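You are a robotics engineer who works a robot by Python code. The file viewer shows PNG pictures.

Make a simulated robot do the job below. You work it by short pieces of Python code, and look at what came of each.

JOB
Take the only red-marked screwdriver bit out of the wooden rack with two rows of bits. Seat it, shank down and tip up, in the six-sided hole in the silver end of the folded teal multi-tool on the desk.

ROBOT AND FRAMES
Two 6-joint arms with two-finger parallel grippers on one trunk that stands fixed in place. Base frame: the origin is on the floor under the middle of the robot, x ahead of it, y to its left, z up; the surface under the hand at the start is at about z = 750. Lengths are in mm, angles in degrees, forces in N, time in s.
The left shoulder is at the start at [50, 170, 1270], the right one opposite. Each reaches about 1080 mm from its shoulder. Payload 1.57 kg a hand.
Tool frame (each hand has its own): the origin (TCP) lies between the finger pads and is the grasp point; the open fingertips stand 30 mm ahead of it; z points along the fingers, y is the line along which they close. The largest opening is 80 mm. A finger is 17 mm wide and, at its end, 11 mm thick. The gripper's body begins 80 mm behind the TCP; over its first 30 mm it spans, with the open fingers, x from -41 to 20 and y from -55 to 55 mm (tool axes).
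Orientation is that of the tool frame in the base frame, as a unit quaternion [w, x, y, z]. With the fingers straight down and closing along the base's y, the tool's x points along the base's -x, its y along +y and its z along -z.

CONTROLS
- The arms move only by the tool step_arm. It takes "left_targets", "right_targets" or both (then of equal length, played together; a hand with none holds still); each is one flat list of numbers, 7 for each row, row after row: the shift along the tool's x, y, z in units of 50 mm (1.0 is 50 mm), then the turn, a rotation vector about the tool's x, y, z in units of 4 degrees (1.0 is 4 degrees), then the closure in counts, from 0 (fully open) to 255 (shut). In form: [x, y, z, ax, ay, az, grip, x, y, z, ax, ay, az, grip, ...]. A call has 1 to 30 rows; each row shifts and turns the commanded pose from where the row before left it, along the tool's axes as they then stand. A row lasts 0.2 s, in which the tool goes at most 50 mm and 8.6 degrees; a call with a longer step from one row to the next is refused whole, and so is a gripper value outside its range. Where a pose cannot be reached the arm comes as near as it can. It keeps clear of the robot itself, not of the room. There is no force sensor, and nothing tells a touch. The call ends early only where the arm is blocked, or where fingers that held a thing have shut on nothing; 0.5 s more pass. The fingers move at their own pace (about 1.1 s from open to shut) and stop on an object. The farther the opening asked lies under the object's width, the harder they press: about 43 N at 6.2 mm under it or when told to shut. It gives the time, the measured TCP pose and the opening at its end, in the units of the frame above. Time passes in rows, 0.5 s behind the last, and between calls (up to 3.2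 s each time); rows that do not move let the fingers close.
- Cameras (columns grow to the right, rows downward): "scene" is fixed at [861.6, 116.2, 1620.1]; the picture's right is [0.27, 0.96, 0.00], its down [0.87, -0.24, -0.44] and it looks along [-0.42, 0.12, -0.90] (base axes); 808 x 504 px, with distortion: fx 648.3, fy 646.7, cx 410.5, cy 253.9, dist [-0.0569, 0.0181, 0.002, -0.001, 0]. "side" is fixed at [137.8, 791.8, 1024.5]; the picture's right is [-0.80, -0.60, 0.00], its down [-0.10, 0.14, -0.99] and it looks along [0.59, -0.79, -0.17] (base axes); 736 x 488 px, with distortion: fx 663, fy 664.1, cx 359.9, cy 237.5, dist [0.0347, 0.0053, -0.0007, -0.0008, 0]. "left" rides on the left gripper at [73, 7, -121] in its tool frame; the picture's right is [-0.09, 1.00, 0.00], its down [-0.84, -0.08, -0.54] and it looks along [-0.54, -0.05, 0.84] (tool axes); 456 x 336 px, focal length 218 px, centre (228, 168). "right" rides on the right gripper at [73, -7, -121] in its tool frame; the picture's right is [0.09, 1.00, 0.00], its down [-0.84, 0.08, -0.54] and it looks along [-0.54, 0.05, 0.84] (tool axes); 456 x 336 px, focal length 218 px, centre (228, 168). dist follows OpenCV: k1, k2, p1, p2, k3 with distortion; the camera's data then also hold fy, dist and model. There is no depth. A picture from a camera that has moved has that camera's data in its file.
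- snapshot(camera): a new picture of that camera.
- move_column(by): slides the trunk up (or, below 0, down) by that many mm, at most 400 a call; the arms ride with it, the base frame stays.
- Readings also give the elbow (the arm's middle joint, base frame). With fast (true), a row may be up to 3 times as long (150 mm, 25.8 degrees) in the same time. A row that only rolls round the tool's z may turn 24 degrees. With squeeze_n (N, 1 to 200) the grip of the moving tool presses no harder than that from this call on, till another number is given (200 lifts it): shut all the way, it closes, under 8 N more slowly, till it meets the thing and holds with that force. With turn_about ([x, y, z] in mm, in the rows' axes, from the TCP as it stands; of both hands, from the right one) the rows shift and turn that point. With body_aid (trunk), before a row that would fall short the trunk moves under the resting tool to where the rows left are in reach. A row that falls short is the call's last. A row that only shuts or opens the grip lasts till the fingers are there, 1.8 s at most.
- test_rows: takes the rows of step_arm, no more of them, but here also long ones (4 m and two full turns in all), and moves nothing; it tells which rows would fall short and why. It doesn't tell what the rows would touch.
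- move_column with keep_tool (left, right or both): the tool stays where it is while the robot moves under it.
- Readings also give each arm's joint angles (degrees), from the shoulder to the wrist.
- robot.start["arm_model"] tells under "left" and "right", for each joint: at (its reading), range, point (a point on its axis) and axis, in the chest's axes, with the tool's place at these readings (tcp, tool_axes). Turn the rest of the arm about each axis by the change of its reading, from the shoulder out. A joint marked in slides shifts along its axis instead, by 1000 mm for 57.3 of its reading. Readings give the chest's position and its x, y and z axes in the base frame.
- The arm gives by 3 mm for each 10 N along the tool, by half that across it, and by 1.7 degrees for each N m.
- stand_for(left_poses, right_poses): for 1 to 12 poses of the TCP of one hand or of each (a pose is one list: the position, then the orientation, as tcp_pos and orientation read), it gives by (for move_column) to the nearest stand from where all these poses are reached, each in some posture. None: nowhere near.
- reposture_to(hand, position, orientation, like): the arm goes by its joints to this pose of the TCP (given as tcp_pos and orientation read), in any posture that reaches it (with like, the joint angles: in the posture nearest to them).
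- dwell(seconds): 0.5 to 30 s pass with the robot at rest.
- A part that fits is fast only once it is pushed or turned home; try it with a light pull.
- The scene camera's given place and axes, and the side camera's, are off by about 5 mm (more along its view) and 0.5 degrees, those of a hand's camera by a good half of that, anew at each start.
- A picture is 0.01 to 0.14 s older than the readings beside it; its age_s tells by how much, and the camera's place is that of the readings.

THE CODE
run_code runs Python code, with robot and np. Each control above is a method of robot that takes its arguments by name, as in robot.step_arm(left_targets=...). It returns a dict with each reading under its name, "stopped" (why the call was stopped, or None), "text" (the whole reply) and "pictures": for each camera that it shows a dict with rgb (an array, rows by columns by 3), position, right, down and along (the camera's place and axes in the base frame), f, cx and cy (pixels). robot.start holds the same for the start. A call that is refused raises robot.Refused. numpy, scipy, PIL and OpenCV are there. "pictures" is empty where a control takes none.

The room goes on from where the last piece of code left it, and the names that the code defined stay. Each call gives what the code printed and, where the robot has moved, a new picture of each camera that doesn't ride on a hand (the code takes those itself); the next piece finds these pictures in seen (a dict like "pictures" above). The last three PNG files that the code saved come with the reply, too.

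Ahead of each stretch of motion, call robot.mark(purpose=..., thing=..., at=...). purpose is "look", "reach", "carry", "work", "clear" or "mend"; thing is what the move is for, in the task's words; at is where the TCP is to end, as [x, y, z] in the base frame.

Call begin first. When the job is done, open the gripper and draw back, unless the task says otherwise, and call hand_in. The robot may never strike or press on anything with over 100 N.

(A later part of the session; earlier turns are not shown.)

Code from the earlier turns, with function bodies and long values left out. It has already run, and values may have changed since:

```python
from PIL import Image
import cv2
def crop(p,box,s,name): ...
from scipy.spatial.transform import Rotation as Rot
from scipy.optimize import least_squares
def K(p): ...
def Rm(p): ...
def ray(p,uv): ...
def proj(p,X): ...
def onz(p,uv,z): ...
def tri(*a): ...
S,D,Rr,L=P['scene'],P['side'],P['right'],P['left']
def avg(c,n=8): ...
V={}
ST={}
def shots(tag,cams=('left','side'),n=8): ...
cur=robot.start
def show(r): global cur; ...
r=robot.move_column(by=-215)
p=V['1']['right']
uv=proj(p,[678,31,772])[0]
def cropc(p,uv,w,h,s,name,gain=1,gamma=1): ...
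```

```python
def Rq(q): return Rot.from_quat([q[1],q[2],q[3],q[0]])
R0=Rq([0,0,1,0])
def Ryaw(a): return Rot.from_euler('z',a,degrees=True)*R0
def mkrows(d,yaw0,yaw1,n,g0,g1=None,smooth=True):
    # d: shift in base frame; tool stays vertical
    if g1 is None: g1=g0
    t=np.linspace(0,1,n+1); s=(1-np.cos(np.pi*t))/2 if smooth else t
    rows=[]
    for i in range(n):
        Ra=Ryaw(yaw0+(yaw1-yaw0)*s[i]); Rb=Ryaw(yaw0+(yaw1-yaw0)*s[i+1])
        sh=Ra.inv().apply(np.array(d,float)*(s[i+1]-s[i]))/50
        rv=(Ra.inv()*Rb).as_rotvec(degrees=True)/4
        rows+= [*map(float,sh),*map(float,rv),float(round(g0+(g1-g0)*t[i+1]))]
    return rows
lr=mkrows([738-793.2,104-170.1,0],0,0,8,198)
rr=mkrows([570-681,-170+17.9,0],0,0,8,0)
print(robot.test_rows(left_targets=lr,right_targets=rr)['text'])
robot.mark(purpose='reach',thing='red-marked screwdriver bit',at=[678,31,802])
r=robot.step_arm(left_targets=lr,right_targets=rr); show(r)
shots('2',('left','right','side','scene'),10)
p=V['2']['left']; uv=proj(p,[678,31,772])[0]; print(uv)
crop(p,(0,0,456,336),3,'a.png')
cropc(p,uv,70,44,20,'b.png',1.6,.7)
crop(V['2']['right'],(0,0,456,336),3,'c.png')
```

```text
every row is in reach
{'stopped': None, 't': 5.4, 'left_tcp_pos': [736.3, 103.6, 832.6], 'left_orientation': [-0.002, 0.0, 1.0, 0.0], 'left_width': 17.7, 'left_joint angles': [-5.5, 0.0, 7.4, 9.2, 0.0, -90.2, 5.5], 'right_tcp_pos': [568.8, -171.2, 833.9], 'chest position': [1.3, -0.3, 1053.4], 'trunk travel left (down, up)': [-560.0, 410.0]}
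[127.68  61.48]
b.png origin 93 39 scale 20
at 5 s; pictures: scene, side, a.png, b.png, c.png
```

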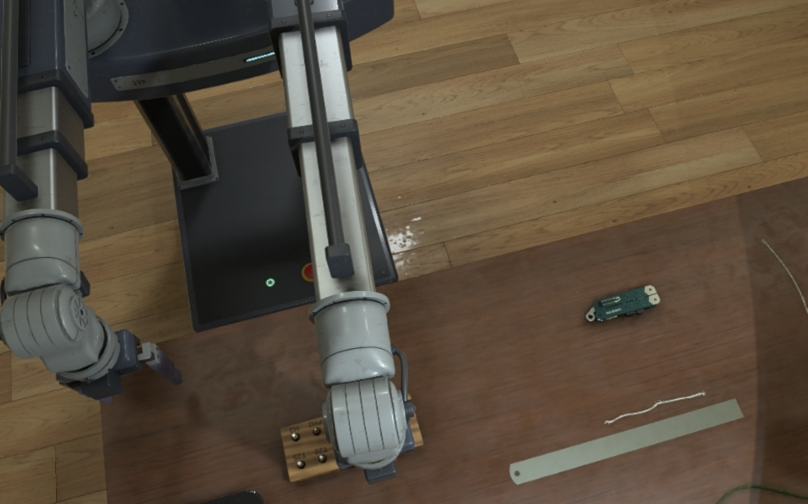

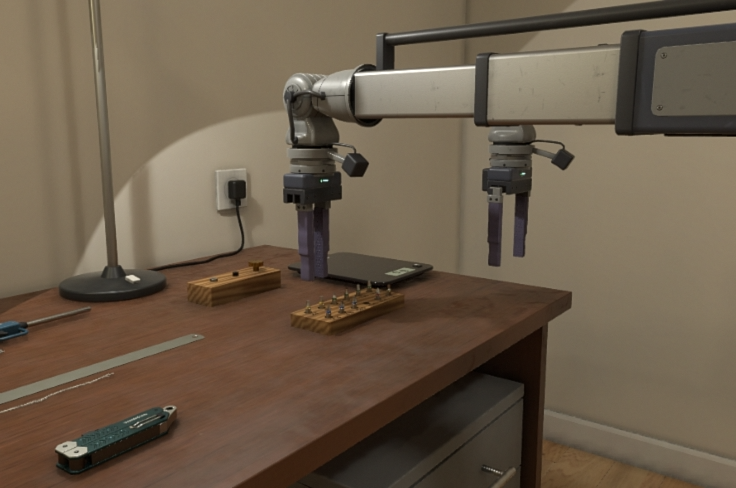

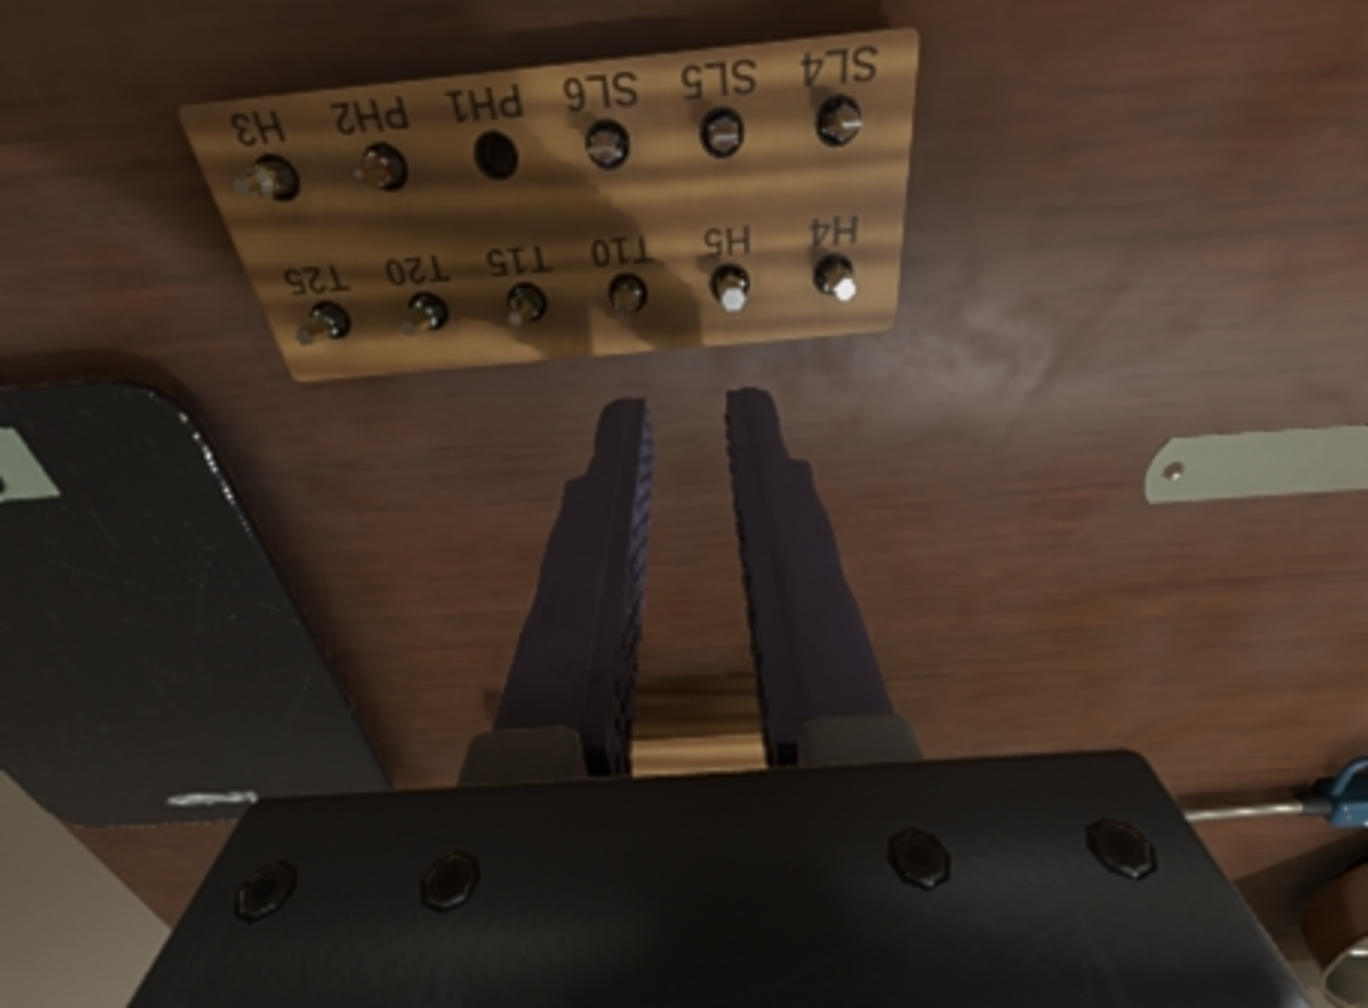

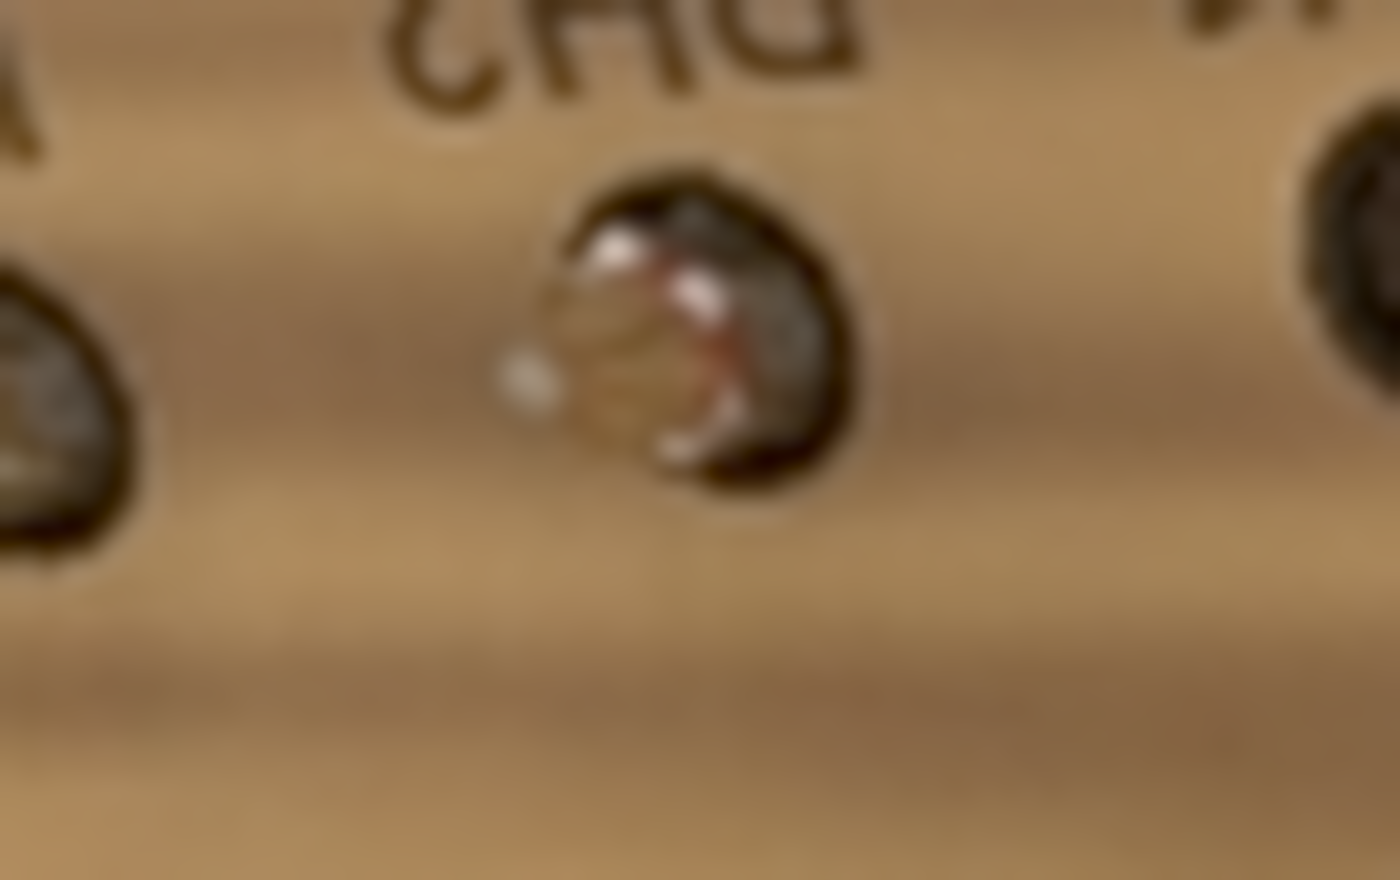

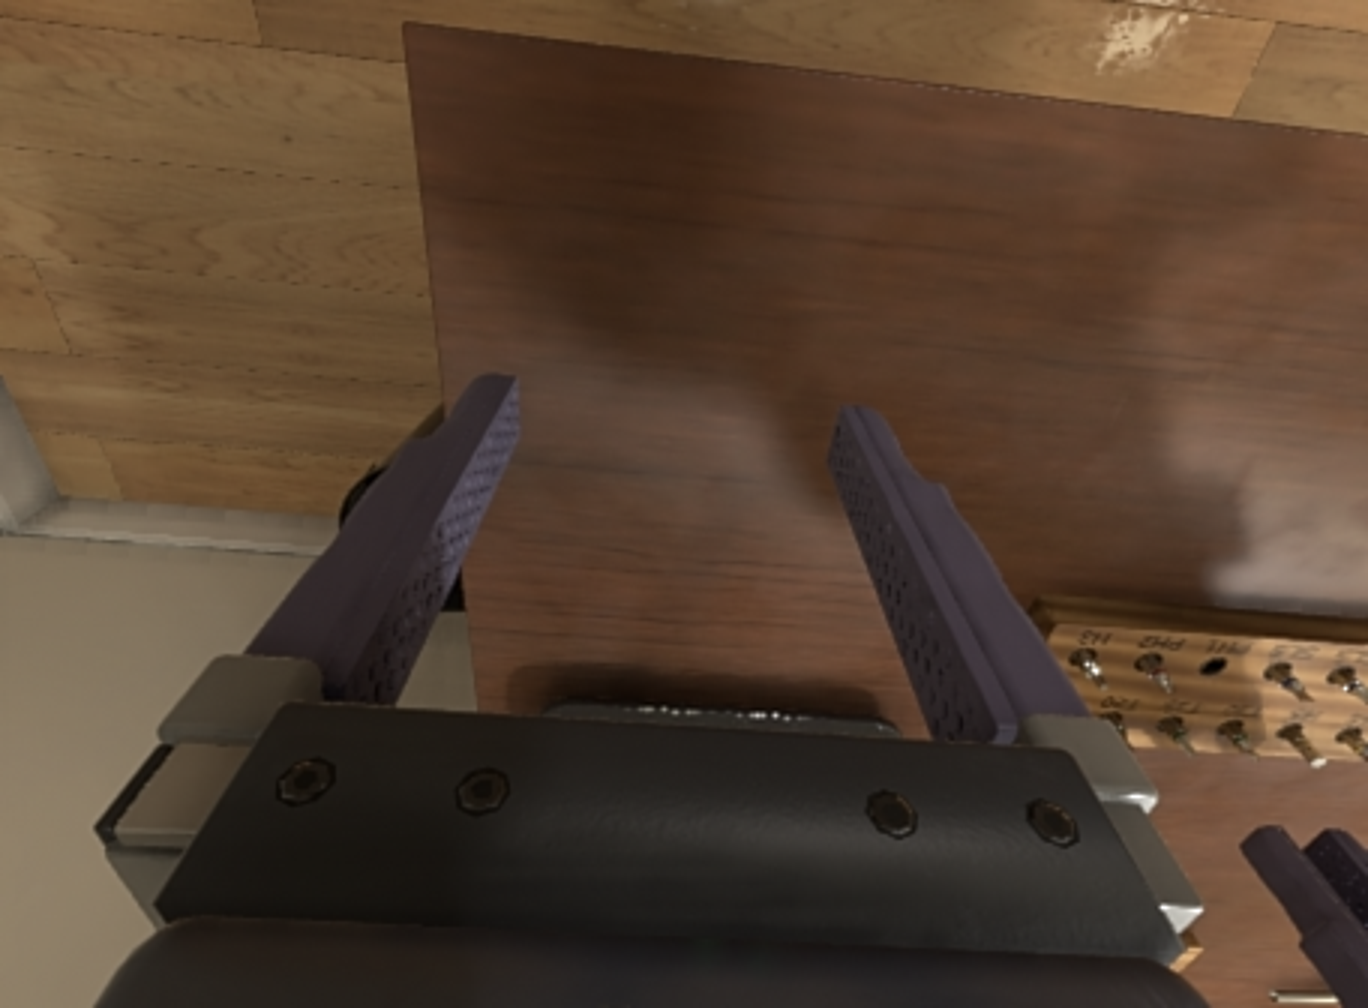

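```python
from scipy import ndimage as ndi
p=V['2']['left']
C=np.array([onz(p,(93+u/20,39+v/20),778) for u,v in [(615,248),(697,293),(730,405),(680,450)]])[:,:2]
print(C)
def f(q): 
    a=np.radians(q[2]-60*np.arange(4)); return (q[:2]+q[3]*np.c_[np.cos(a),np.sin(a)]-C).ravel()
s=least_squares(f,[678,31,180,3.4]); print(s.x,s.fun)
def ortho(p,cx,cy,z,w,h,res=0.1,order=3):
    # picture right = +y, down = +x
    ys=cy+(np.arange(int(w/res))+.5)*res-w/2; xs=cx+(np.arange(int(h/res))+.5)*res-h/2
    X,Y=np.meshgrid(xs,ys,indexing='ij')
    uv=projf(p,np.c_[X.ravel(),Y.ravel(),np.full(X.size,z)])-.5
    return np.stack([ndi.map_coordinates(p['fl'][...,c],[uv[:,1],uv[:,0]],order=order,mode='constant').reshape(X.shape) for c in range(3)],-1)
def projf(p,X):
    X=np.atleast_2d(np.array(X,float)); Xc=(X-p['position'])@Rm(p).T
    x=Xc[:,0]/Xc[:,2]; y=Xc[:,1]/Xc[:,2]
    if 'dist' in p:
        k1,k2,p1,p2,k3=p['dist']; r2=x*x+y*y; k=1+k1*r2+k2*r2*r2
        x,y=x*k+2*p1*x*y+p2*(r2+2*x*x), y*k+p1*(r2+2*y*y)+2*p2*x*y
    return np.c_[p['f']*x+p['cx'],p.get('fy',p['f'])*y+p['cy']]
def sv(a,name,gain=1,gamma=1): Image.fromarray((255*np.clip(a*gain/255,0,1)**gamma).astype(np.uint8)).save(name)
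views=[('0','left'),('1','left'),('2','left'),('0','right'),('1','right'),('2','right'),('0','scene'),('0','side')]
ims=[ortho(V[t][c],694,75,771,190,90,0.3) for t,c in views]
sv(np.vstack([np.hstack(ims[i:i+2]) for i in range(0,8,2)]),'a.png',1.3)
sv(ortho(p,695,75,778,160,55,0.1),'b.png',1.5,.8)
```

```text
[[670.88  32.97]
 [672.56  35.43]
 [676.23  35.4 ]
 [677.52  33.06]]
[674.28  32.81 179.47   3.25] [ 0.16 -0.13  0.13  0.2  -0.3   0.21  0.01 -0.28]
at 5 s; pictures: a.png, b.png
```

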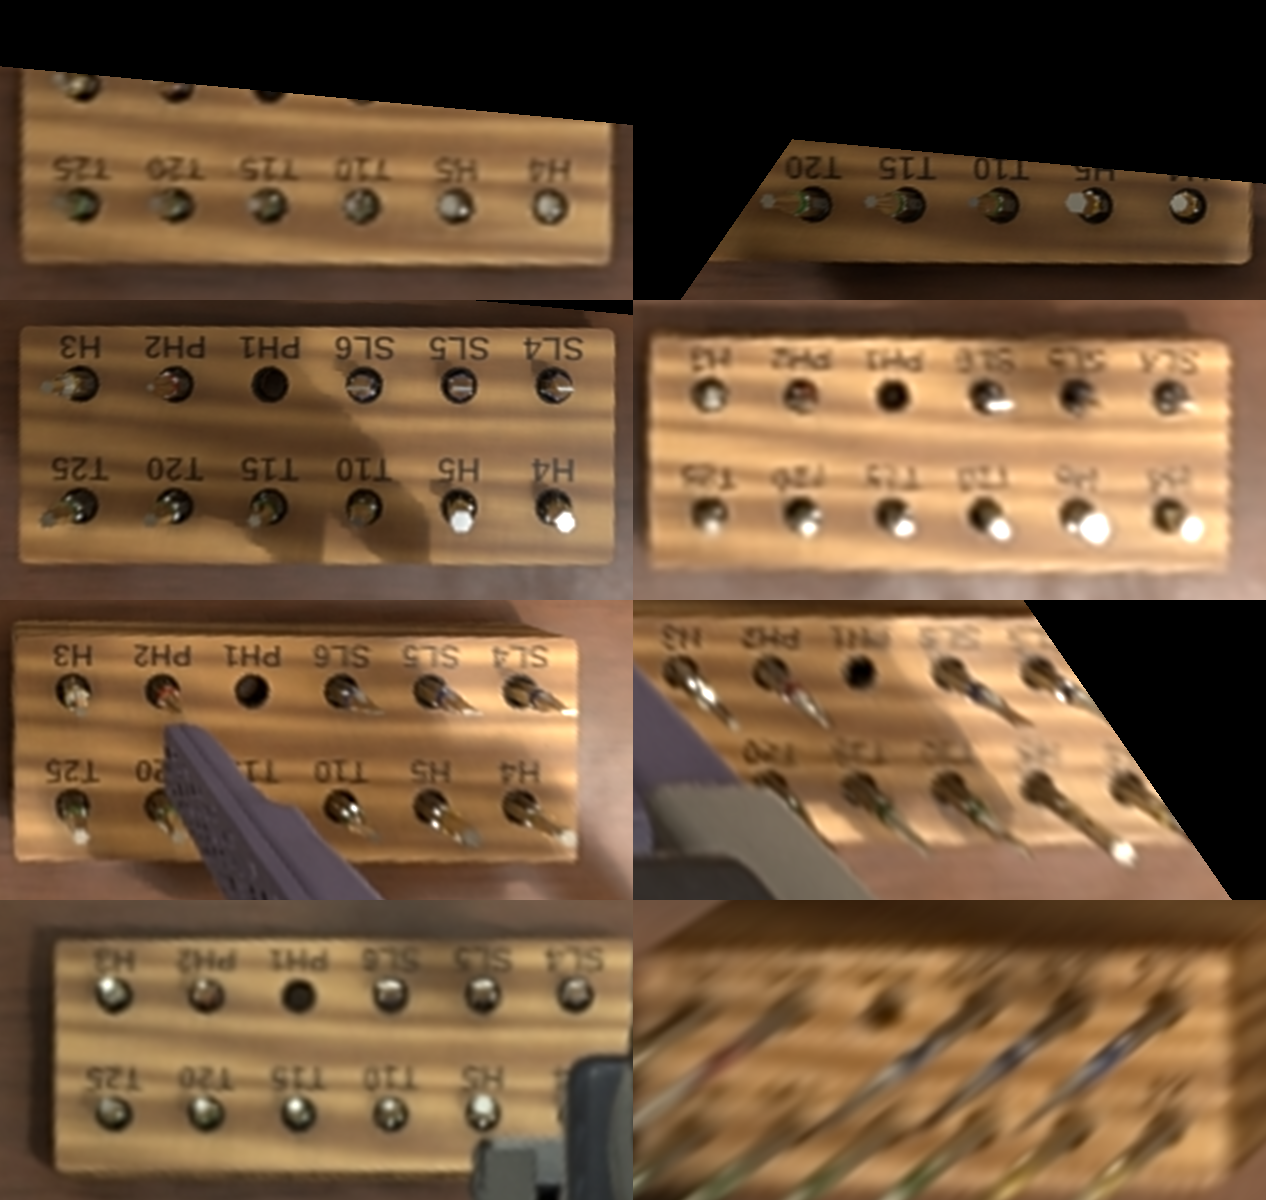

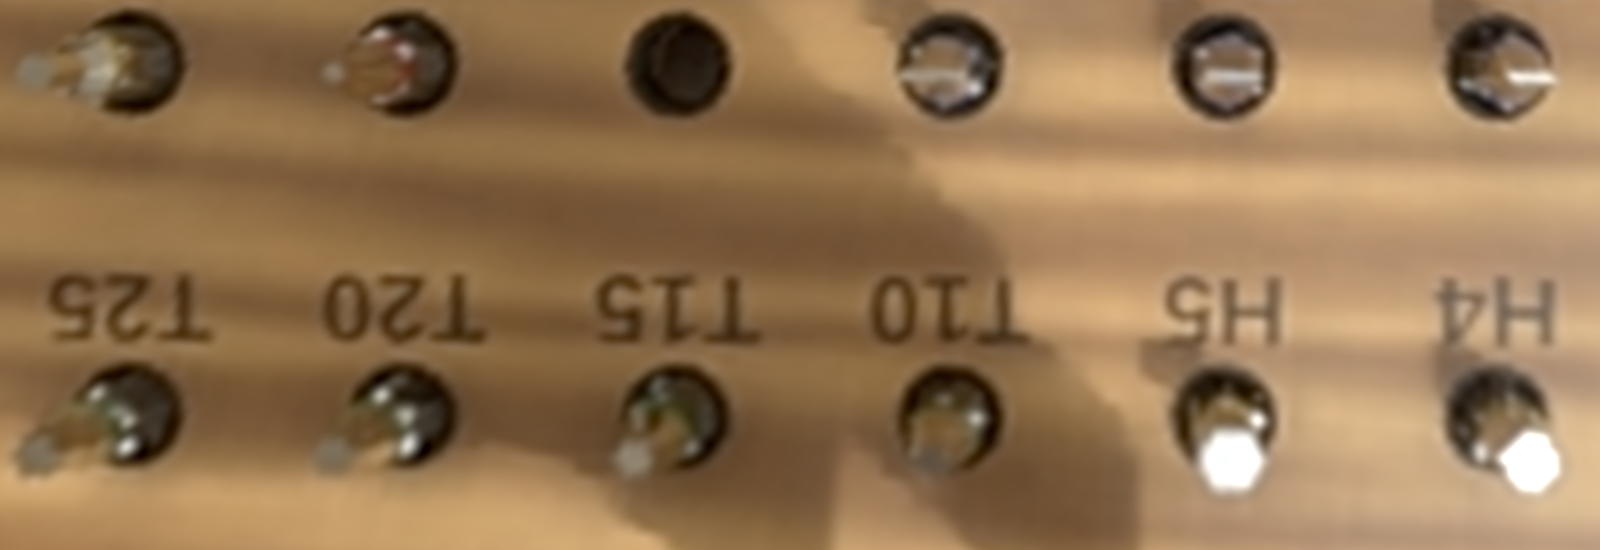

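```python
def samp(p,X,order=1):
    if 'g' not in p: p['g']=p['fl'].mean(2); p['gs']=ndi.spline_filter(p['g'],3)
    uv=projf(p,X)-.5
    return ndi.map_coordinates(p['gs'],[uv[:,1],uv[:,0]],order=3,prefilter=False,mode='nearest')
def fithole(p,c,z=771,skip=55):
    c=np.array(c,float); rad=4.9
    for it in range(4):
        away=np.arctan2(c[1]-p['position'][1],c[0]-p['position'][0])
        pts=[]
        for a in away+np.radians(np.linspace(skip,360-skip,40)):
            rs=np.linspace(rad-1.6,rad+1.6,65)
            g=samp(p,np.c_[c[0]+rs*np.cos(a),c[1]+rs*np.sin(a),np.full(65,z)])
            i=np.argmax(np.gradient(g)); pts.append(c+rs[i]*np.array([np.cos(a),np.sin(a)]))
        pts=np.array(pts)
        s=least_squares(lambda q:np.linalg.norm(pts-q[:2],axis=1)-q[2],[*c,rad],loss='soft_l1',f_scale=.1)
        c=s.x[:2]; rad=s.x[2]
    return c,rad,np.std(s.fun)
def o2w(u,v): return (694-45+v*.3, 75-95+u*.3)
init={('0','left'):{(1,i):o2w(u,205) for i,u in enumerate([82,175,268,362,455,549])},
('1','left'):{(1,i+1):o2w(u-633,204) for i,u in enumerate([813,907,1001,1094,1188])},
('2','left'):{**{(0,i):o2w(u,85) for i,u in enumerate([81,175,270,364,459,554])},**{(1,i):o2w(u,207) for i,u in enumerate([80,174,269,364,459,554])}},
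('0','right'):{**{(0,i):o2w(u-633,96) for i,u in enumerate([709,801,893,985,1077,1169])},**{(1,i):o2w(u-633,215) for i,u in enumerate([709,801,893,985,1077,1169])}},
('1','right'):{**{(0,i):o2w(u,91) for i,u in enumerate([73,162,251,341,430,519])},**{(1,i):o2w(u,206) for i,u in [(0,72),(3,340),(4,430),(5,519)]}},
('2','right'):{**{(0,i):o2w(u-633,72) for i,u in enumerate([680,770,860,950,1040])},**{(1,i):o2w(u-633,189) for i,u in [(2,858),(3,948),(4,1037)]}},
('0','scene'):{**{(0,i):o2w(u,95) for i,u in enumerate([113,206,298,390,483,575])},**{(1,i):o2w(u,213) for i,u in enumerate([113,206,298,390,482])}}}
obs=[]
for (t,c),d in init.items():
    for k,c0 in d.items():
        cc,rad,e=fithole(V[t][c],c0,skip=5 if k==(0,2) else 55)
        print(t,c,k,cc,round(rad,2),round(e,2))
        obs.append((t,c,k,projf(V[t][c],[*cc,771])[0],0.25))
cropc(V['2']['left'],(228,145),90,50,15,'a.png',2,.8)
a=V['1']['left']; 
cropc(a,(228,145),160,60,9,'b.png',2,.8)
cropc(V['1']['right'],(228,145),160,60,9,'c.png',1.5,.8)
```

```text
0 left (1, 0) [710.46   4.71] 5.33 0.19
0 left (1, 1) [710.54  32.63] 5.45 0.25
0 left (1, 2) [710.62  60.73] 5.44 0.18
0 left (1, 3) [710.84  88.53] 5.54 0.13
0 left (1, 4) [710.93 116.74] 5.45 0.19
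0 left (1, 5) [711.11 144.89] 5.54 0.16
1 left (1, 1) [710.34  34.21] 5.51 0.1
1 left (1, 2) [710.49  62.31] 5.5 0.09
1 left (1, 3) [710.66  90.42] 5.47 0.07
1 left (1, 4) [710.73 118.53] 5.45 0.36
1 left (1, 5) [710.85 146.66] 5.45 0.07
2 left (0, 0) [674.17   4.17] 5.52 0.09
2 left (0, 1) [674.35  32.54] 5.53 0.07
2 left (0, 2) [674.43  61.01] 5.48 0.08
2 left (0, 3) [674.51  89.33] 5.48 0.08
2 left (0, 4) [674.57 117.73] 5.48 0.1
2 left (0, 5) [674.73 146.2 ] 5.53 0.1
2 left (1, 0) [710.7    4.03] 5.47 0.27
2 left (1, 1) [710.82  32.44] 5.49 0.09
2 left (1, 2) [710.99  60.74] 5.52 0.07
2 left (1, 3) [711.08  89.28] 5.45 0.07
2 left (1, 4) [711.2  117.71] 5.46 0.1
2 left (1, 5) [711.2  146.02] 5.46 0.13
0 right (0, 0) [677.67   3.08] 5.45 0.23
0 right (0, 1) [677.87  30.48] 5.21 0.18
0 right (0, 2) [677.75  57.98] 4.85 0.11
0 right (0, 3) [678.13  86.39] 5.21 0.21
0 right (0, 4) [678.06 113.33] 5.22 0.46
0 right (0, 5) [678.45 141.24] 5.37 0.14
0 right (1, 0) [713.51   3.08] 5.52 0.14
0 right (1, 1) [713.46  30.49] 5.3 0.59
0 right (1, 2) [713.4   57.77] 4.96 0.41
0 right (1, 3) [713.47  85.84] 5.03 0.19
0 right (1, 4) [713.27 112.92] 4.76 0.7
0 right (1, 5) [713.77 141.02] 5.05 0.19
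1 right (0, 0) [676.2    1.91] 5.21 0.18
1 right (0, 1) [676.34  28.74] 5.18 0.09
1 right (0, 2) [676.38  55.58] 5.09 0.11
1 right (0, 3) [676.34  82.4 ] 5.11 0.1
1 right (0, 4) [676.42 109.21] 5.08 0.16
1 right (0, 5) [676.53 135.92] 5.07 0.23
1 right (1, 0) [710.72   1.77] 5.17 0.1
1 right (1, 3) [710.92  82.21] 5.03 0.13
1 right (1, 4) [710.95 109.08] 5.06 0.12
1 right (1, 5) [711.05 135.76] 5.08 0.17
2 right (0, 0) [670.53  -5.85] 5.14 0.13
2 right (0, 1) [670.78  21.1 ] 5.17 0.15
2 right (0, 2) [670.88  48.09] 4.74 0.49
2 right (0, 3) [671.04  74.74] 4.98 0.24
2 right (0, 4) [670.89 101.24] 4.87 0.26
2 right (1, 2) [705.72  47.84] 5.16 0.42
2 right (1, 3) [705.5   74.61] 5.03 0.13
2 right (1, 4) [705.4  101.28] 4.91 0.32
0 scene (0, 0) [677.63  14.32] 5.48 0.13
0 scene (0, 1) [677.66  41.93] 5.48 0.08
0 scene (0, 2) [677.98  69.65] 5.08 0.08
0 scene (0, 3) [677.38  97.3 ] 5.49 0.19
0 scene (0, 4) [677.4  124.92] 5.57 0.16
0 scene (0, 5) [677.29 152.57] 5.6 0.1
0 scene (1, 0) [713.19  14.23] 5.38 0.16
0 scene (1, 1) [713.15  41.93] 5.49 0.11
0 scene (1, 2) [713.31  69.64] 5.3 0.08
0 scene (1, 3) [713.25  97.22] 5.37 0.09
0 scene (1, 4) [713.01 124.91] 5.43 0.12
a.png origin 183 120 scale 15
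b.png origin 148 115 scale 9
c.png origin 148 115 scale 9
at 5 s; pictures: a.png, b.png, c.png
```

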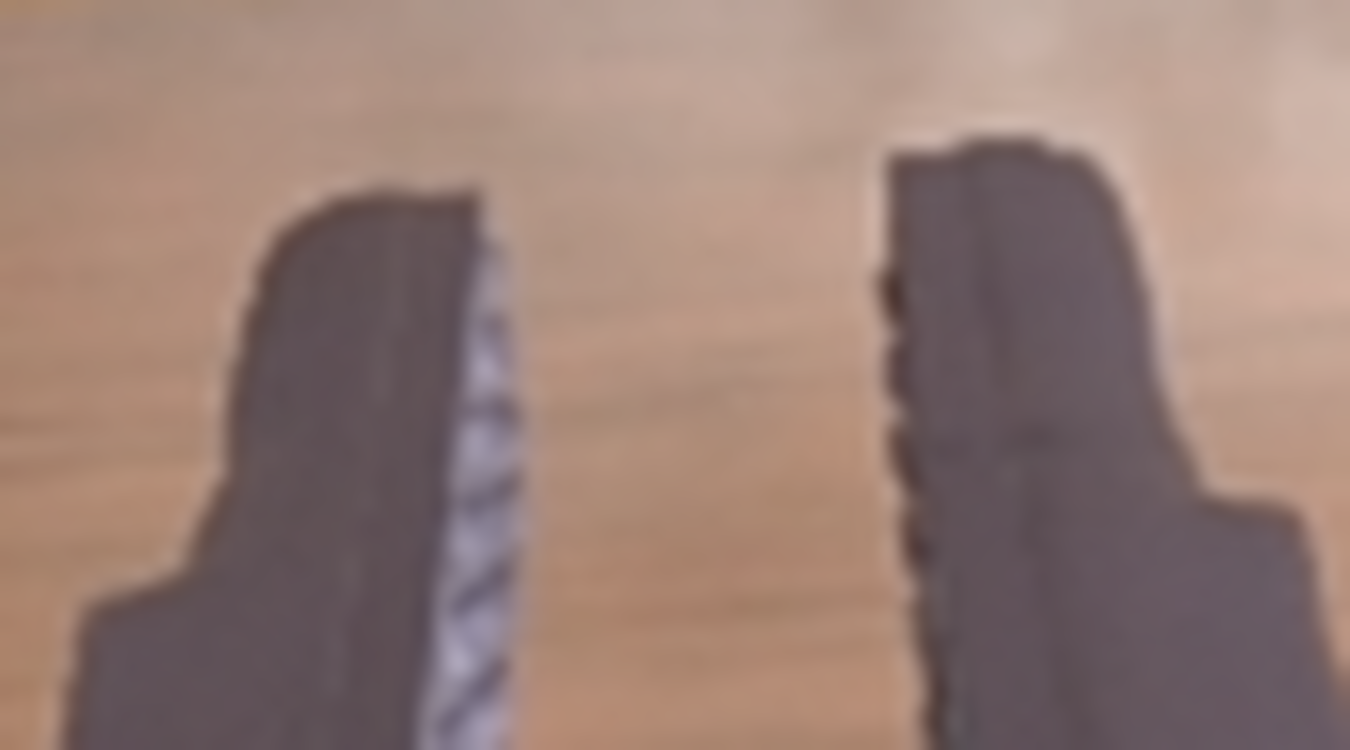

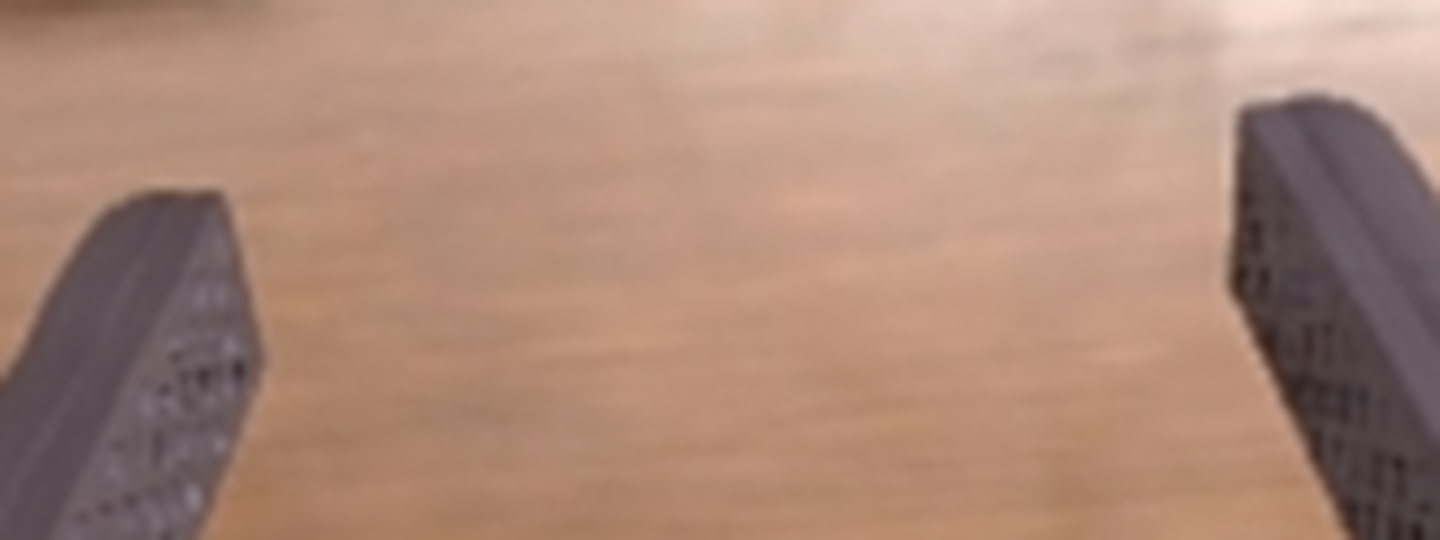

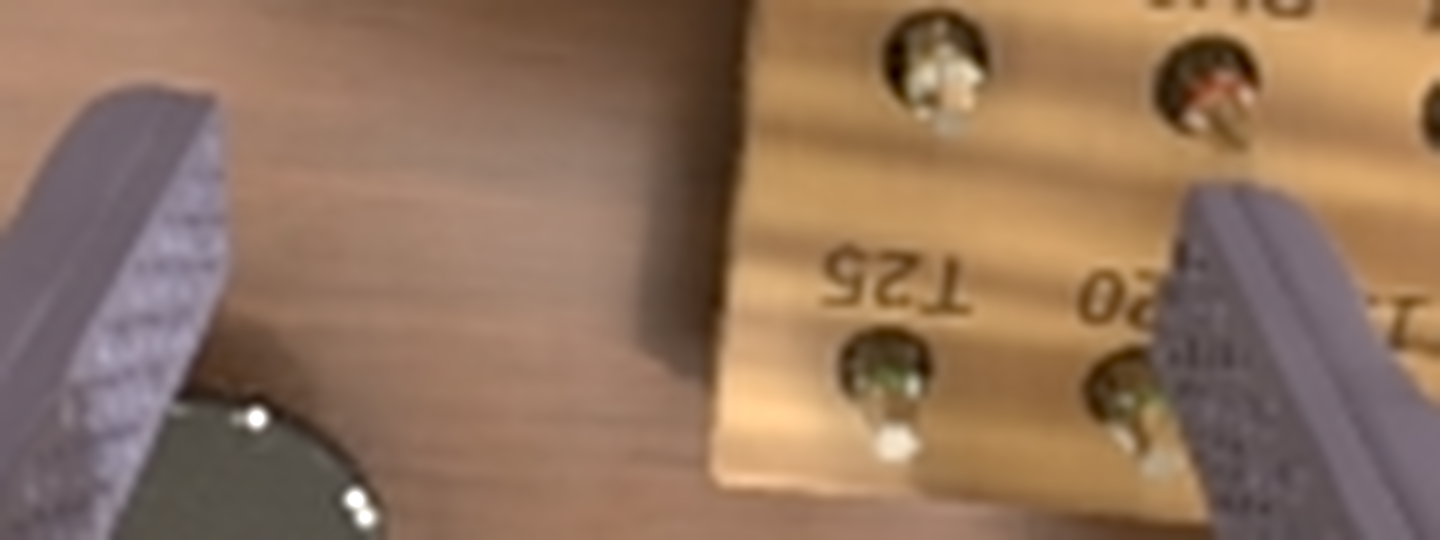

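```python
fobs=[('2','left',(1,-1),(183+482/15,120+190/15)),('2','left',(1,1),(183+887/15,120+155/15)),
('1','left',(1,-1),(148+222/9,115+190/9)),('1','left',(1,1),(148+1239/9,115+105/9)),('1','left',(-1,-1),(148+266/9,115+365/9)),('1','left',(-1,1),(148+1230/9,115+288/9)),
('1','right',(1,-1),(148+217/9,115+94/9)),('1','right',(1,1),(148+1188/9,115+183/9)),('1','right',(-1,-1),(148+230/9,115+268/9)),('1','right',(-1,1),(148+1148/9,115+350/9))]
T=lambda u,v:np.array([u,v])/3
pobs={'ruler':[('0','left',T(855,214)),('1','left',T(1007,330)),('2','left',T(1173,471)),('0','right',T(1063,438)),('0','scene',(517.5,472.5))],
'scr1':[('0','left',T(647,439)),('1','left',T(621,699)),('0','right',T(850,580))],
'scr2':[('0','left',T(580,444)),('1','left',T(503,707)),('0','right',T(793,576))],
'hole':[('0','scene',(590.5,316.6)),('0','side',(169.5,408.25))],
'sA':[('0','scene',(575+903/12,270+234/12)),('0','side',(45+251/8,395+453/8))],
'sB':[('0','scene',(575+963/12,270+354/12)),('0','side',(45+160/8,395+408/8))],
'tip':[('2','left',(93+530/20,39+380/20)),('2','right',T(1170,692)),('0','side',(280+880/9,265+205/9))],
}
obs2=obs+[('0','side',(0,2),np.array([280+778/9,265+342/9]),.3),('0','side',(0,5),np.array([280+438/9,265+466/9]),.4),('0','side',(1,5),np.array([280+254/9,265+427/9]),.4),('0','side',(0,4),np.array([280+559/9,265+424/9]),.4),('0','side',(1,4),np.array([280+374/9,265+385/9]),.4)]
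cams=['left','right','scene','side']
def corr(p,e,n=None):
    q={k:v for k,v in p.items()}; R=Rm(p)
    if n is not None: e=e+n
    q['position']=p['position']+R.T@e[:3]
    R2=Rot.from_rotvec(e[3:6],degrees=True).as_matrix()@R
    q['right'],q['down'],q['along']=R2
    return q
def tool2w(t,h,X): return np.array(ST[t][h+'_tcp_pos'])+Rq(ST[t][h+'_orientation']).apply(X)
def runBA():
    global E,N,G,FG,PT
    hv=sorted({(o[0],o[1]) for o in obs2 if o[1] in('left','right')}|{(o[0],o[1]) for l in pobs.values() for o in l if o[1] in('left','right')})
    names=list(pobs)
    x0=np.r_[np.zeros(24),np.zeros(6*len(hv)),[675,3,771,0,27.7,35.6],[8,0.5,30],np.concatenate([tri(*[(V[t][c],uv) for t,c,uv in pobs[n]])[0] for n in names])]
    def un(x):
        E={c:x[6*i:6*i+6] for i,c in enumerate(cams)}; N={v:x[24+6*i:30+6*i] for i,v in enumerate(hv)}
        k=24+6*len(hv); return E,N,x[k:k+6],x[k+6:k+9],dict(zip(names,x[k+9:].reshape(-1,3)))
    def res(x,pr=False):
        E,N,G,FG,PT=un(x); r=[]; cache={}
        def cam(t,c):
            if (t,c) not in cache: cache[t,c]=corr(V[t][c],E[c],N.get((t,c)))
            return cache[t,c]
        Rz=Rot.from_euler('z',G[3],degrees=True).as_matrix()
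        for t,c,k,uv,s in obs2:
            X=G[:3]+Rz@[k[0]*G[5],k[1]*G[4],0]; r+=list((projf(cam(t,c),X)[0]-uv)/s)
        for t,c,k,uv in fobs:
            X=tool2w(t,c,[k[0]*FG[0],k[1]*(ST[t][c+'_width']/2+FG[1]),FG[2]])
            d=projf(corr(V[t][c],E[c]),X)[0]-uv; r+=list(d/.4)
            if pr: print('finger',t,c,k,d)
        for n in names:
            for t,c,uv in pobs[n]:
                d=projf(cam(t,c),PT[n])[0]-uv; r+=list(d/.4)
                if pr: print(n,t,c,d)
        for c in cams: r+=list(E[c]/(np.array([5,5,8,.5,.5,.5])*(.6 if c in('left','right') else 1)))
        for v in hv: r+=list(N[v]/np.array([.4,.4,.4,.08,.08,.08]))
        r+=[(FG[0]-8)/1,FG[1]/1,(FG[2]-30)/.7]
        return np.array(r)
    s=least_squares(res,x0,loss='soft_l1',f_scale=2)
    E,N,G,FG,PT=un(s.x); res(s.x,True)
    sd=un(np.sqrt(np.diag(np.linalg.inv(s.jac.T@s.jac))))
    print('cost',s.cost,len(s.fun)); 
    for c in cams: print(c,E[c],sd[0][c])
    print(N);print('G',G,sd[2]);print('FG',FG,sd[3]);print(PT,sd[4])
runBA()
for t in '012':
    p=V[t]['left']; R=Rq(ST[t]['left_orientation']); print(R.inv().apply(p['position']-ST[t]['left_tcp_pos']),R.inv().apply(Rm(p)).round(4).tolist())
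```

```text
finger 2 left (1, -1) [ 1.34 -0.7 ]
finger 2 left (1, 1) [ 2.07 -0.71]
finger 1 left (1, -1) [-0.67  0.56]
finger 1 left (1, 1) [-0.4   0.31]
finger 1 left (-1, -1) [-0.77  0.2 ]
finger 1 left (-1, 1) [-0.49  0.03]
finger 1 right (1, -1) [0.53 0.29]
finger 1 right (1, 1) [-0.02 -0.01]
finger 1 right (-1, -1) [-0.06  0.15]
finger 1 right (-1, 1) [-0.02 -0.3 ]
ruler 0 left [ 0.03 -0.06]
ruler 1 left [0.24 0.14]
ruler 2 left [-0.1  -0.13]
ruler 0 right [ 0.29 -0.14]
ruler 0 scene [-0.35  0.29]
scr1 0 left [0.14 0.09]
scr1 1 left [-0.09 -0.01]
scr1 0 right [ 0.04 -0.09]
scr2 0 left [-0.23  0.11]
scr2 1 left [0.09 0.03]
scr2 0 right [ 0.1  -0.18]
hole 0 scene [-0.04 -0.01]
hole 0 side [-0.03 -0.  ]
sA 0 scene [0.08 0.02]
sA 0 side [0.04 0.01]
sB 0 scene [-0.05 -0.01]
sB 0 side [-0.03 -0.01]
tip 2 left [-0.1   0.22]
tip 2 right [ 0.29 -0.04]
tip 0 side [0.22 0.35]
cost 45.9028808736304 261
left [-1.92 -1.16  4.65 -0.06 -0.15  0.07] [0.44 0.62 2.21 0.15 0.13 0.1 ]
right [ 2.1   0.56 -4.85 -0.02 -0.08  0.12] [0.43 0.62 2.23 0.14 0.12 0.1 ]
scene [-0.93  0.42 -5.32  0.01  0.38 -0.37] [3.9  4.09 2.71 0.28 0.25 0.15]
side [-0.42  1.2  -2.46  0.26 -0.17 -0.35] [3.68 3.97 4.15 0.25 0.22 0.32]
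{('0', 'left'): array([ 0.32,  0.02, -0.08,  0.  , -0.07, -0.03]), ('0', 'right'): array([-0.28, -0.25,  0.2 , -0.06,  0.09,  0.06]), ('1', 'left'): array([-0.29,  0.31, -0.43,  0.01,  0.03,  0.04]), ('1', 'right'): array([-0.33, -0.24, -0.37, -0.03,  0.  , -0.03]), ('2', 'left'): array([ 0.53, -0.21,  1.13, -0.  , -0.06, -0.01]), ('2', 'right'): array([ 0.15,  0.3 , -0.1 ,  0.05, -0.03, -0.04])}
G [676.     4.67 767.79  -0.07  27.99  36.03] [1.01 0.31 2.05 0.1  0.05 0.1 ]
FG [ 8.11  1.33 29.99] [0.16 0.54 0.68]
{'ruler': array([794.53, 269.33, 750.87]), 'scr1': array([914.4 , 133.87, 781.64]), 'scr2': array([913.42,  89.16, 782.86]), 'hole': array([623.67, 438.5 , 762.75]), 'sA': array([610.12, 536.55, 766.71]), 'sB': array([626.27, 536.76, 766.69]), 'tip': array([676.1 ,  32.23, 783.34])} {'ruler': array([1.18, 0.71, 2.31]), 'scr1': array([1.59, 0.62, 2.45]), 'scr2': array([1.51, 0.69, 2.39]), 'hole': array([1.47, 1.26, 2.36]), 'sA': array([1.69, 1.6 , 2.56]), 'sB': array([1.69, 1.6 , 2.56]), 'tip': array([1.03, 0.39, 2.08])}
[  73.04    5.7  -120.55] [[-0.0923, 0.9957, 0.0002], [-0.8364, -0.0775, -0.5427], [-0.5404, -0.0502, 0.8399]]
[  73.04    7.7  -122.05] [[-0.0933, 0.9956, 0.0001], [-0.8363, -0.0784, -0.5427], [-0.5402, -0.0508, 0.84]]
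[  72.89    5.9  -123.31] [[-0.092, 0.9957, 0.0004], [-0.8364, -0.0771, -0.5427], [-0.5404, -0.0503, 0.8399]]
at 5 s; pictures: none, as the robot has not moved
```

```python
MOUNT={'left':(np.array([73,6.8,-121.]),np.array([[-0.0924,0.9957,0],[-0.8364,-0.0776,-0.5427],[-0.5404,-0.0501,0.8399]])),
'right':(np.array([73,-6.8,-121.]),np.array([[0.0924,0.9957,0],[-0.8364,0.0776,-0.5427],[-0.5404,0.0501,0.8399]]))}
def tie(t):
    for c in ('left','right'):
        if c in V[t]:
            p=V[t][c]
            if 'pos0' not in p: p['pos0']=p['position'].copy()
            Rt=Rot.from_matrix(Rm(p).T@MOUNT[c][1]); ST[t][c+'_R']=Rt
            p['position']=np.array(ST[t][c+'_tcp_pos'])+Rt.apply(MOUNT[c][0])
            print(t,c,p['position']-p['pos0'],(Rt*R0.inv()).as_rotvec(degrees=True))
for t in '012': tie(t)
def tool2w(t,h,X): return np.array(ST[t][h+'_tcp_pos'])+ST[t][h+'_R'].apply(X)
runBA()
cropc(V['2']['side'],(345,295),130,80,11,'a.png',1.8,.8)
cropc(V['2']['right'],(395,250),120,110,9,'b.png',1.3,.8)
```

```text
0 left [0.05 1.12 0.45] [-0.01  0.12  0.  ]
0 right [-0.7   0.49 -0.55] [ 0.08  0.05 -0.04]
1 left [ 0.06 -0.81 -1.05] [-0.01  0.12 -0.06]
1 right [-1.14  0.59 -0.2 ] [-0.05  0.08  0.  ]
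2 left [-0.11  0.93 -2.31] [-0.02  0.23  0.02]
2 right [-0.55  0.7   1.43] [ 0.02  0.02 -0.03]
finger 2 left (1, -1) [-0.07 -0.07]
finger 2 left (1, 1) [-0.06  0.  ]
finger 1 left (1, -1) [-0.06  0.01]
finger 1 left (1, 1) [ 0.15 -0.01]
finger 1 left (-1, -1) [-0.18 -0.09]
finger 1 left (-1, 1) [-0.02 -0.04]
finger 1 right (1, -1) [0.48 0.16]
finger 1 right (1, 1) [-0.02 -0.06]
finger 1 right (-1, -1) [-0.11  0.27]
finger 1 right (-1, 1) [-0.1  -0.12]
ruler 0 left [-0.24 -0.12]
ruler 1 left [0.21 0.1 ]
ruler 2 left [ 0.01 -0.15]
ruler 0 right [ 0.3  -0.14]
ruler 0 scene [-0.21  0.41]
scr1 0 left [-0.   -0.08]
scr1 1 left [0.02 0.  ]
scr1 0 right [-0.05  0.08]
scr2 0 left [-0.32 -0.09]
scr2 1 left [0.18 0.06]
scr2 0 right [-0.01 -0.02]
hole 0 scene [-0.05 -0.02]
hole 0 side [-0.04 -0.  ]
sA 0 scene [0.08 0.02]
sA 0 side [0.04 0.01]
sB 0 scene [-0.05 -0.01]
sB 0 side [-0.03 -0.01]
tip 2 left [-0.13  0.25]
tip 2 right [ 0.33 -0.11]
tip 0 side [0.17 0.33]
cost 19.55076020695992 261
left [-1.57 -0.64  5.09 -0.06 -0.17  0.13] [0.38 0.58 1.26 0.15 0.12 0.09]
right [ 1.39  1.53 -2.74 -0.1  -0.09  0.18] [0.41 0.58 1.26 0.13 0.12 0.09]
scene [-1.23  0.51 -4.46  0.07  0.35 -0.31] [3.88 4.05 2.35 0.27 0.24 0.15]
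side [-0.63  1.58 -2.31  0.31 -0.13 -0.32] [3.66 3.95 4.09 0.25 0.22 0.32]
{('0', 'left'): array([ 0.07, -0.12,  0.16, -0.01, -0.03, -0.02]), ('0', 'right'): array([-0.15, -0.17,  0.1 , -0.03,  0.05,  0.03]), ('1', 'left'): array([ 0.34,  0.09, -0.41, -0.01, -0.03,  0.01]), ('1', 'right'): array([-0.17, -0.04, -0.43,  0.  , -0.03, -0.04]), ('2', 'left'): array([-0.09,  0.28,  0.44,  0.04,  0.01,  0.02]), ('2', 'right'): array([ 0.07, -0.07,  0.07, -0.02,  0.01,  0.01])}
G [676.79   4.99 766.48  -0.01  27.98  36.01] [0.59 0.29 1.27 0.1  0.05 0.1 ]
FG [ 8.13  0.93 29.99] [0.12 0.25 0.68]
{'ruler': array([795.27, 270.1 , 748.78]), 'scr1': array([915.67, 134.37, 779.71]), 'scr2': array([914.62,  89.56, 781.03]), 'hole': array([624.13, 438.87, 761.64]), 'sA': array([610.51, 536.95, 765.65]), 'sB': array([626.65, 537.18, 765.63]), 'tip': array([676.85,  32.6 , 782.08])} {'ruler': array([0.81, 0.68, 1.61]), 'scr1': array([1.36, 0.6 , 1.83]), 'scr2': array([1.26, 0.67, 1.76]), 'hole': array([1.17, 1.23, 1.81]), 'sA': array([1.41, 1.57, 2.07]), 'sB': array([1.4 , 1.57, 2.07]), 'tip': array([0.62, 0.38, 1.31])}
a.png origin 280 255 scale 11
b.png origin 335 195 scale 9
at 5 s; pictures: a.png, b.png
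```

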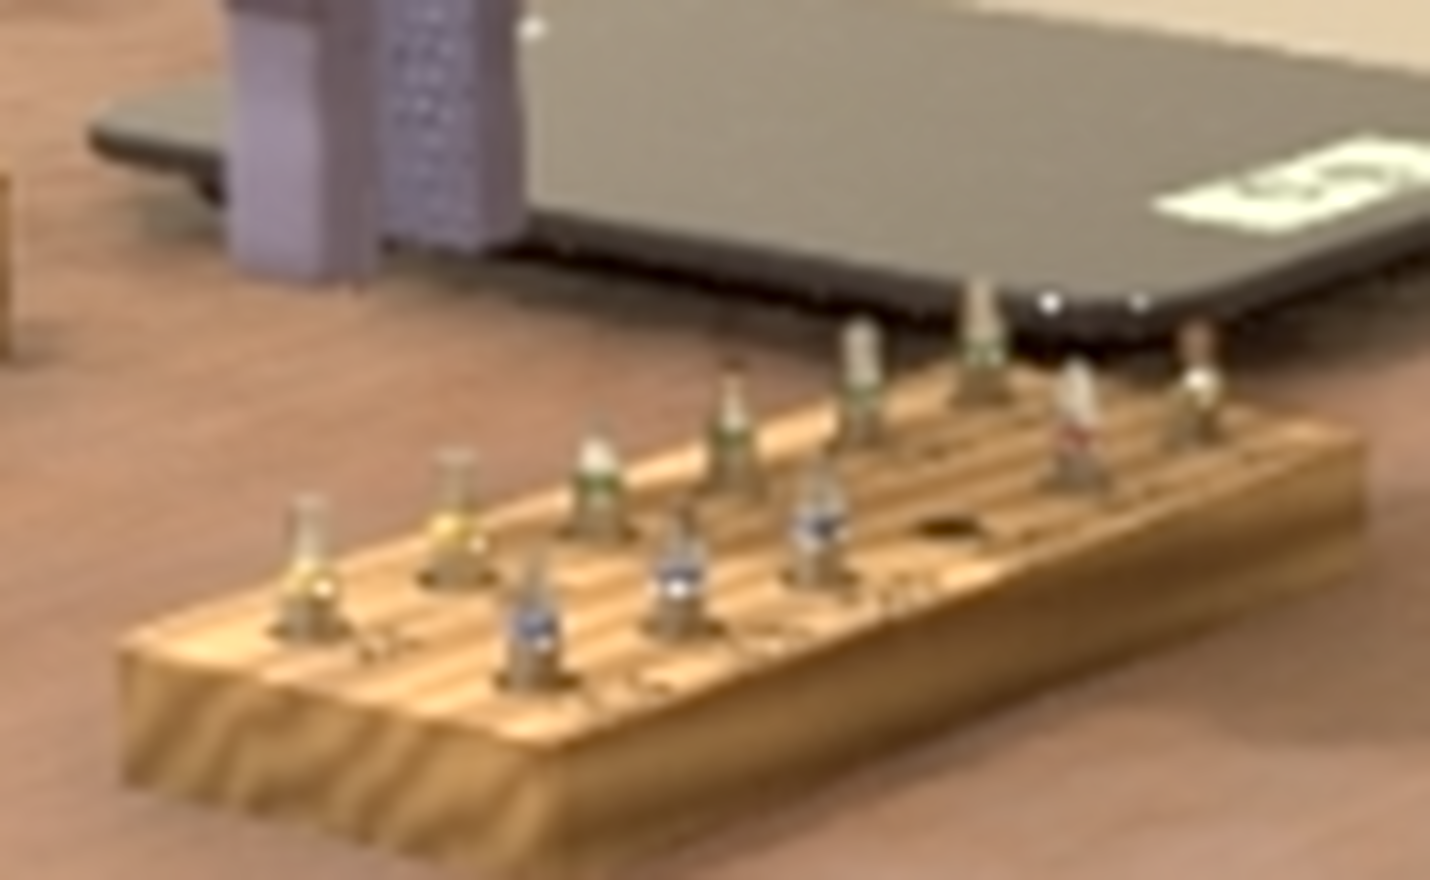

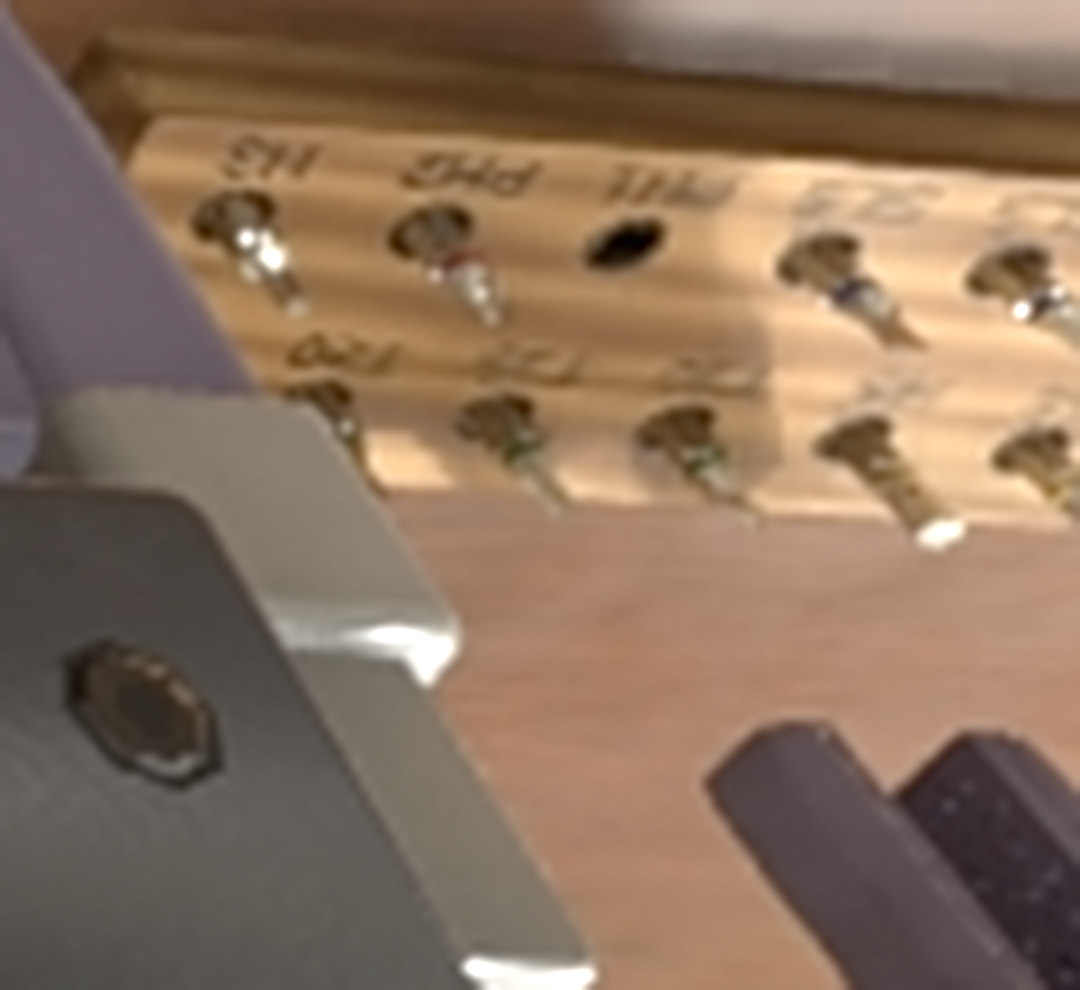

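```python
lr=mkrows([677.0-736.4,33.0-103.6,0],0,0,6,198)+[0,0,0,0,0,0,198]
robot.mark(purpose='reach',thing='red-marked screwdriver bit',at=[677,33,799])
r=robot.step_arm(left_targets=lr); show(r)
shots('3',('left','right','side'),10); tie('3')
def cam(t,c): return corr(V[t][c],E[c],N.get((t,c)))
p=cam('3','left'); uv=projf(p,[676.8,33,767])[0]; print(uv)
cropc(p,(228,130),110,70,12,'a.png',1.6,.7)
cropc(V['3']['side'],(372,285),70,50,18,'b.png',1.8,.8)
cropc(V['3']['right'],(395,235),90,70,13,'c.png',1.3,.8)
```

```text
{'stopped': None, 't': 7.1, 'left_tcp_pos': [677.3, 34.1, 833.4], 'left_orientation': [-0.002, 0.0, 1.0, 0.0], 'left_width': 17.7, 'left_joint angles': [-12.2, 0.0, 6.1, 7.8, 0.0, -90.1, 12.2], 'right_tcp_pos': [568.7, -171.2, 833.9], 'chest position': [1.2, -0.4, 1053.4], 'trunk travel left (down, up)': [-560.0, 410.0]}
3 left [ 0.32 -0.28 -0.64] [0.02 0.2  0.02]
3 right [-0.67  0.69  1.42] [ 0.02  0.02 -0.03]
[227.89 123.27]
a.png origin 173 95 scale 12
b.png origin 337 260 scale 18
c.png origin 350 200 scale 13
at 7 s; pictures: scene, side, a.png, b.png, c.png
```

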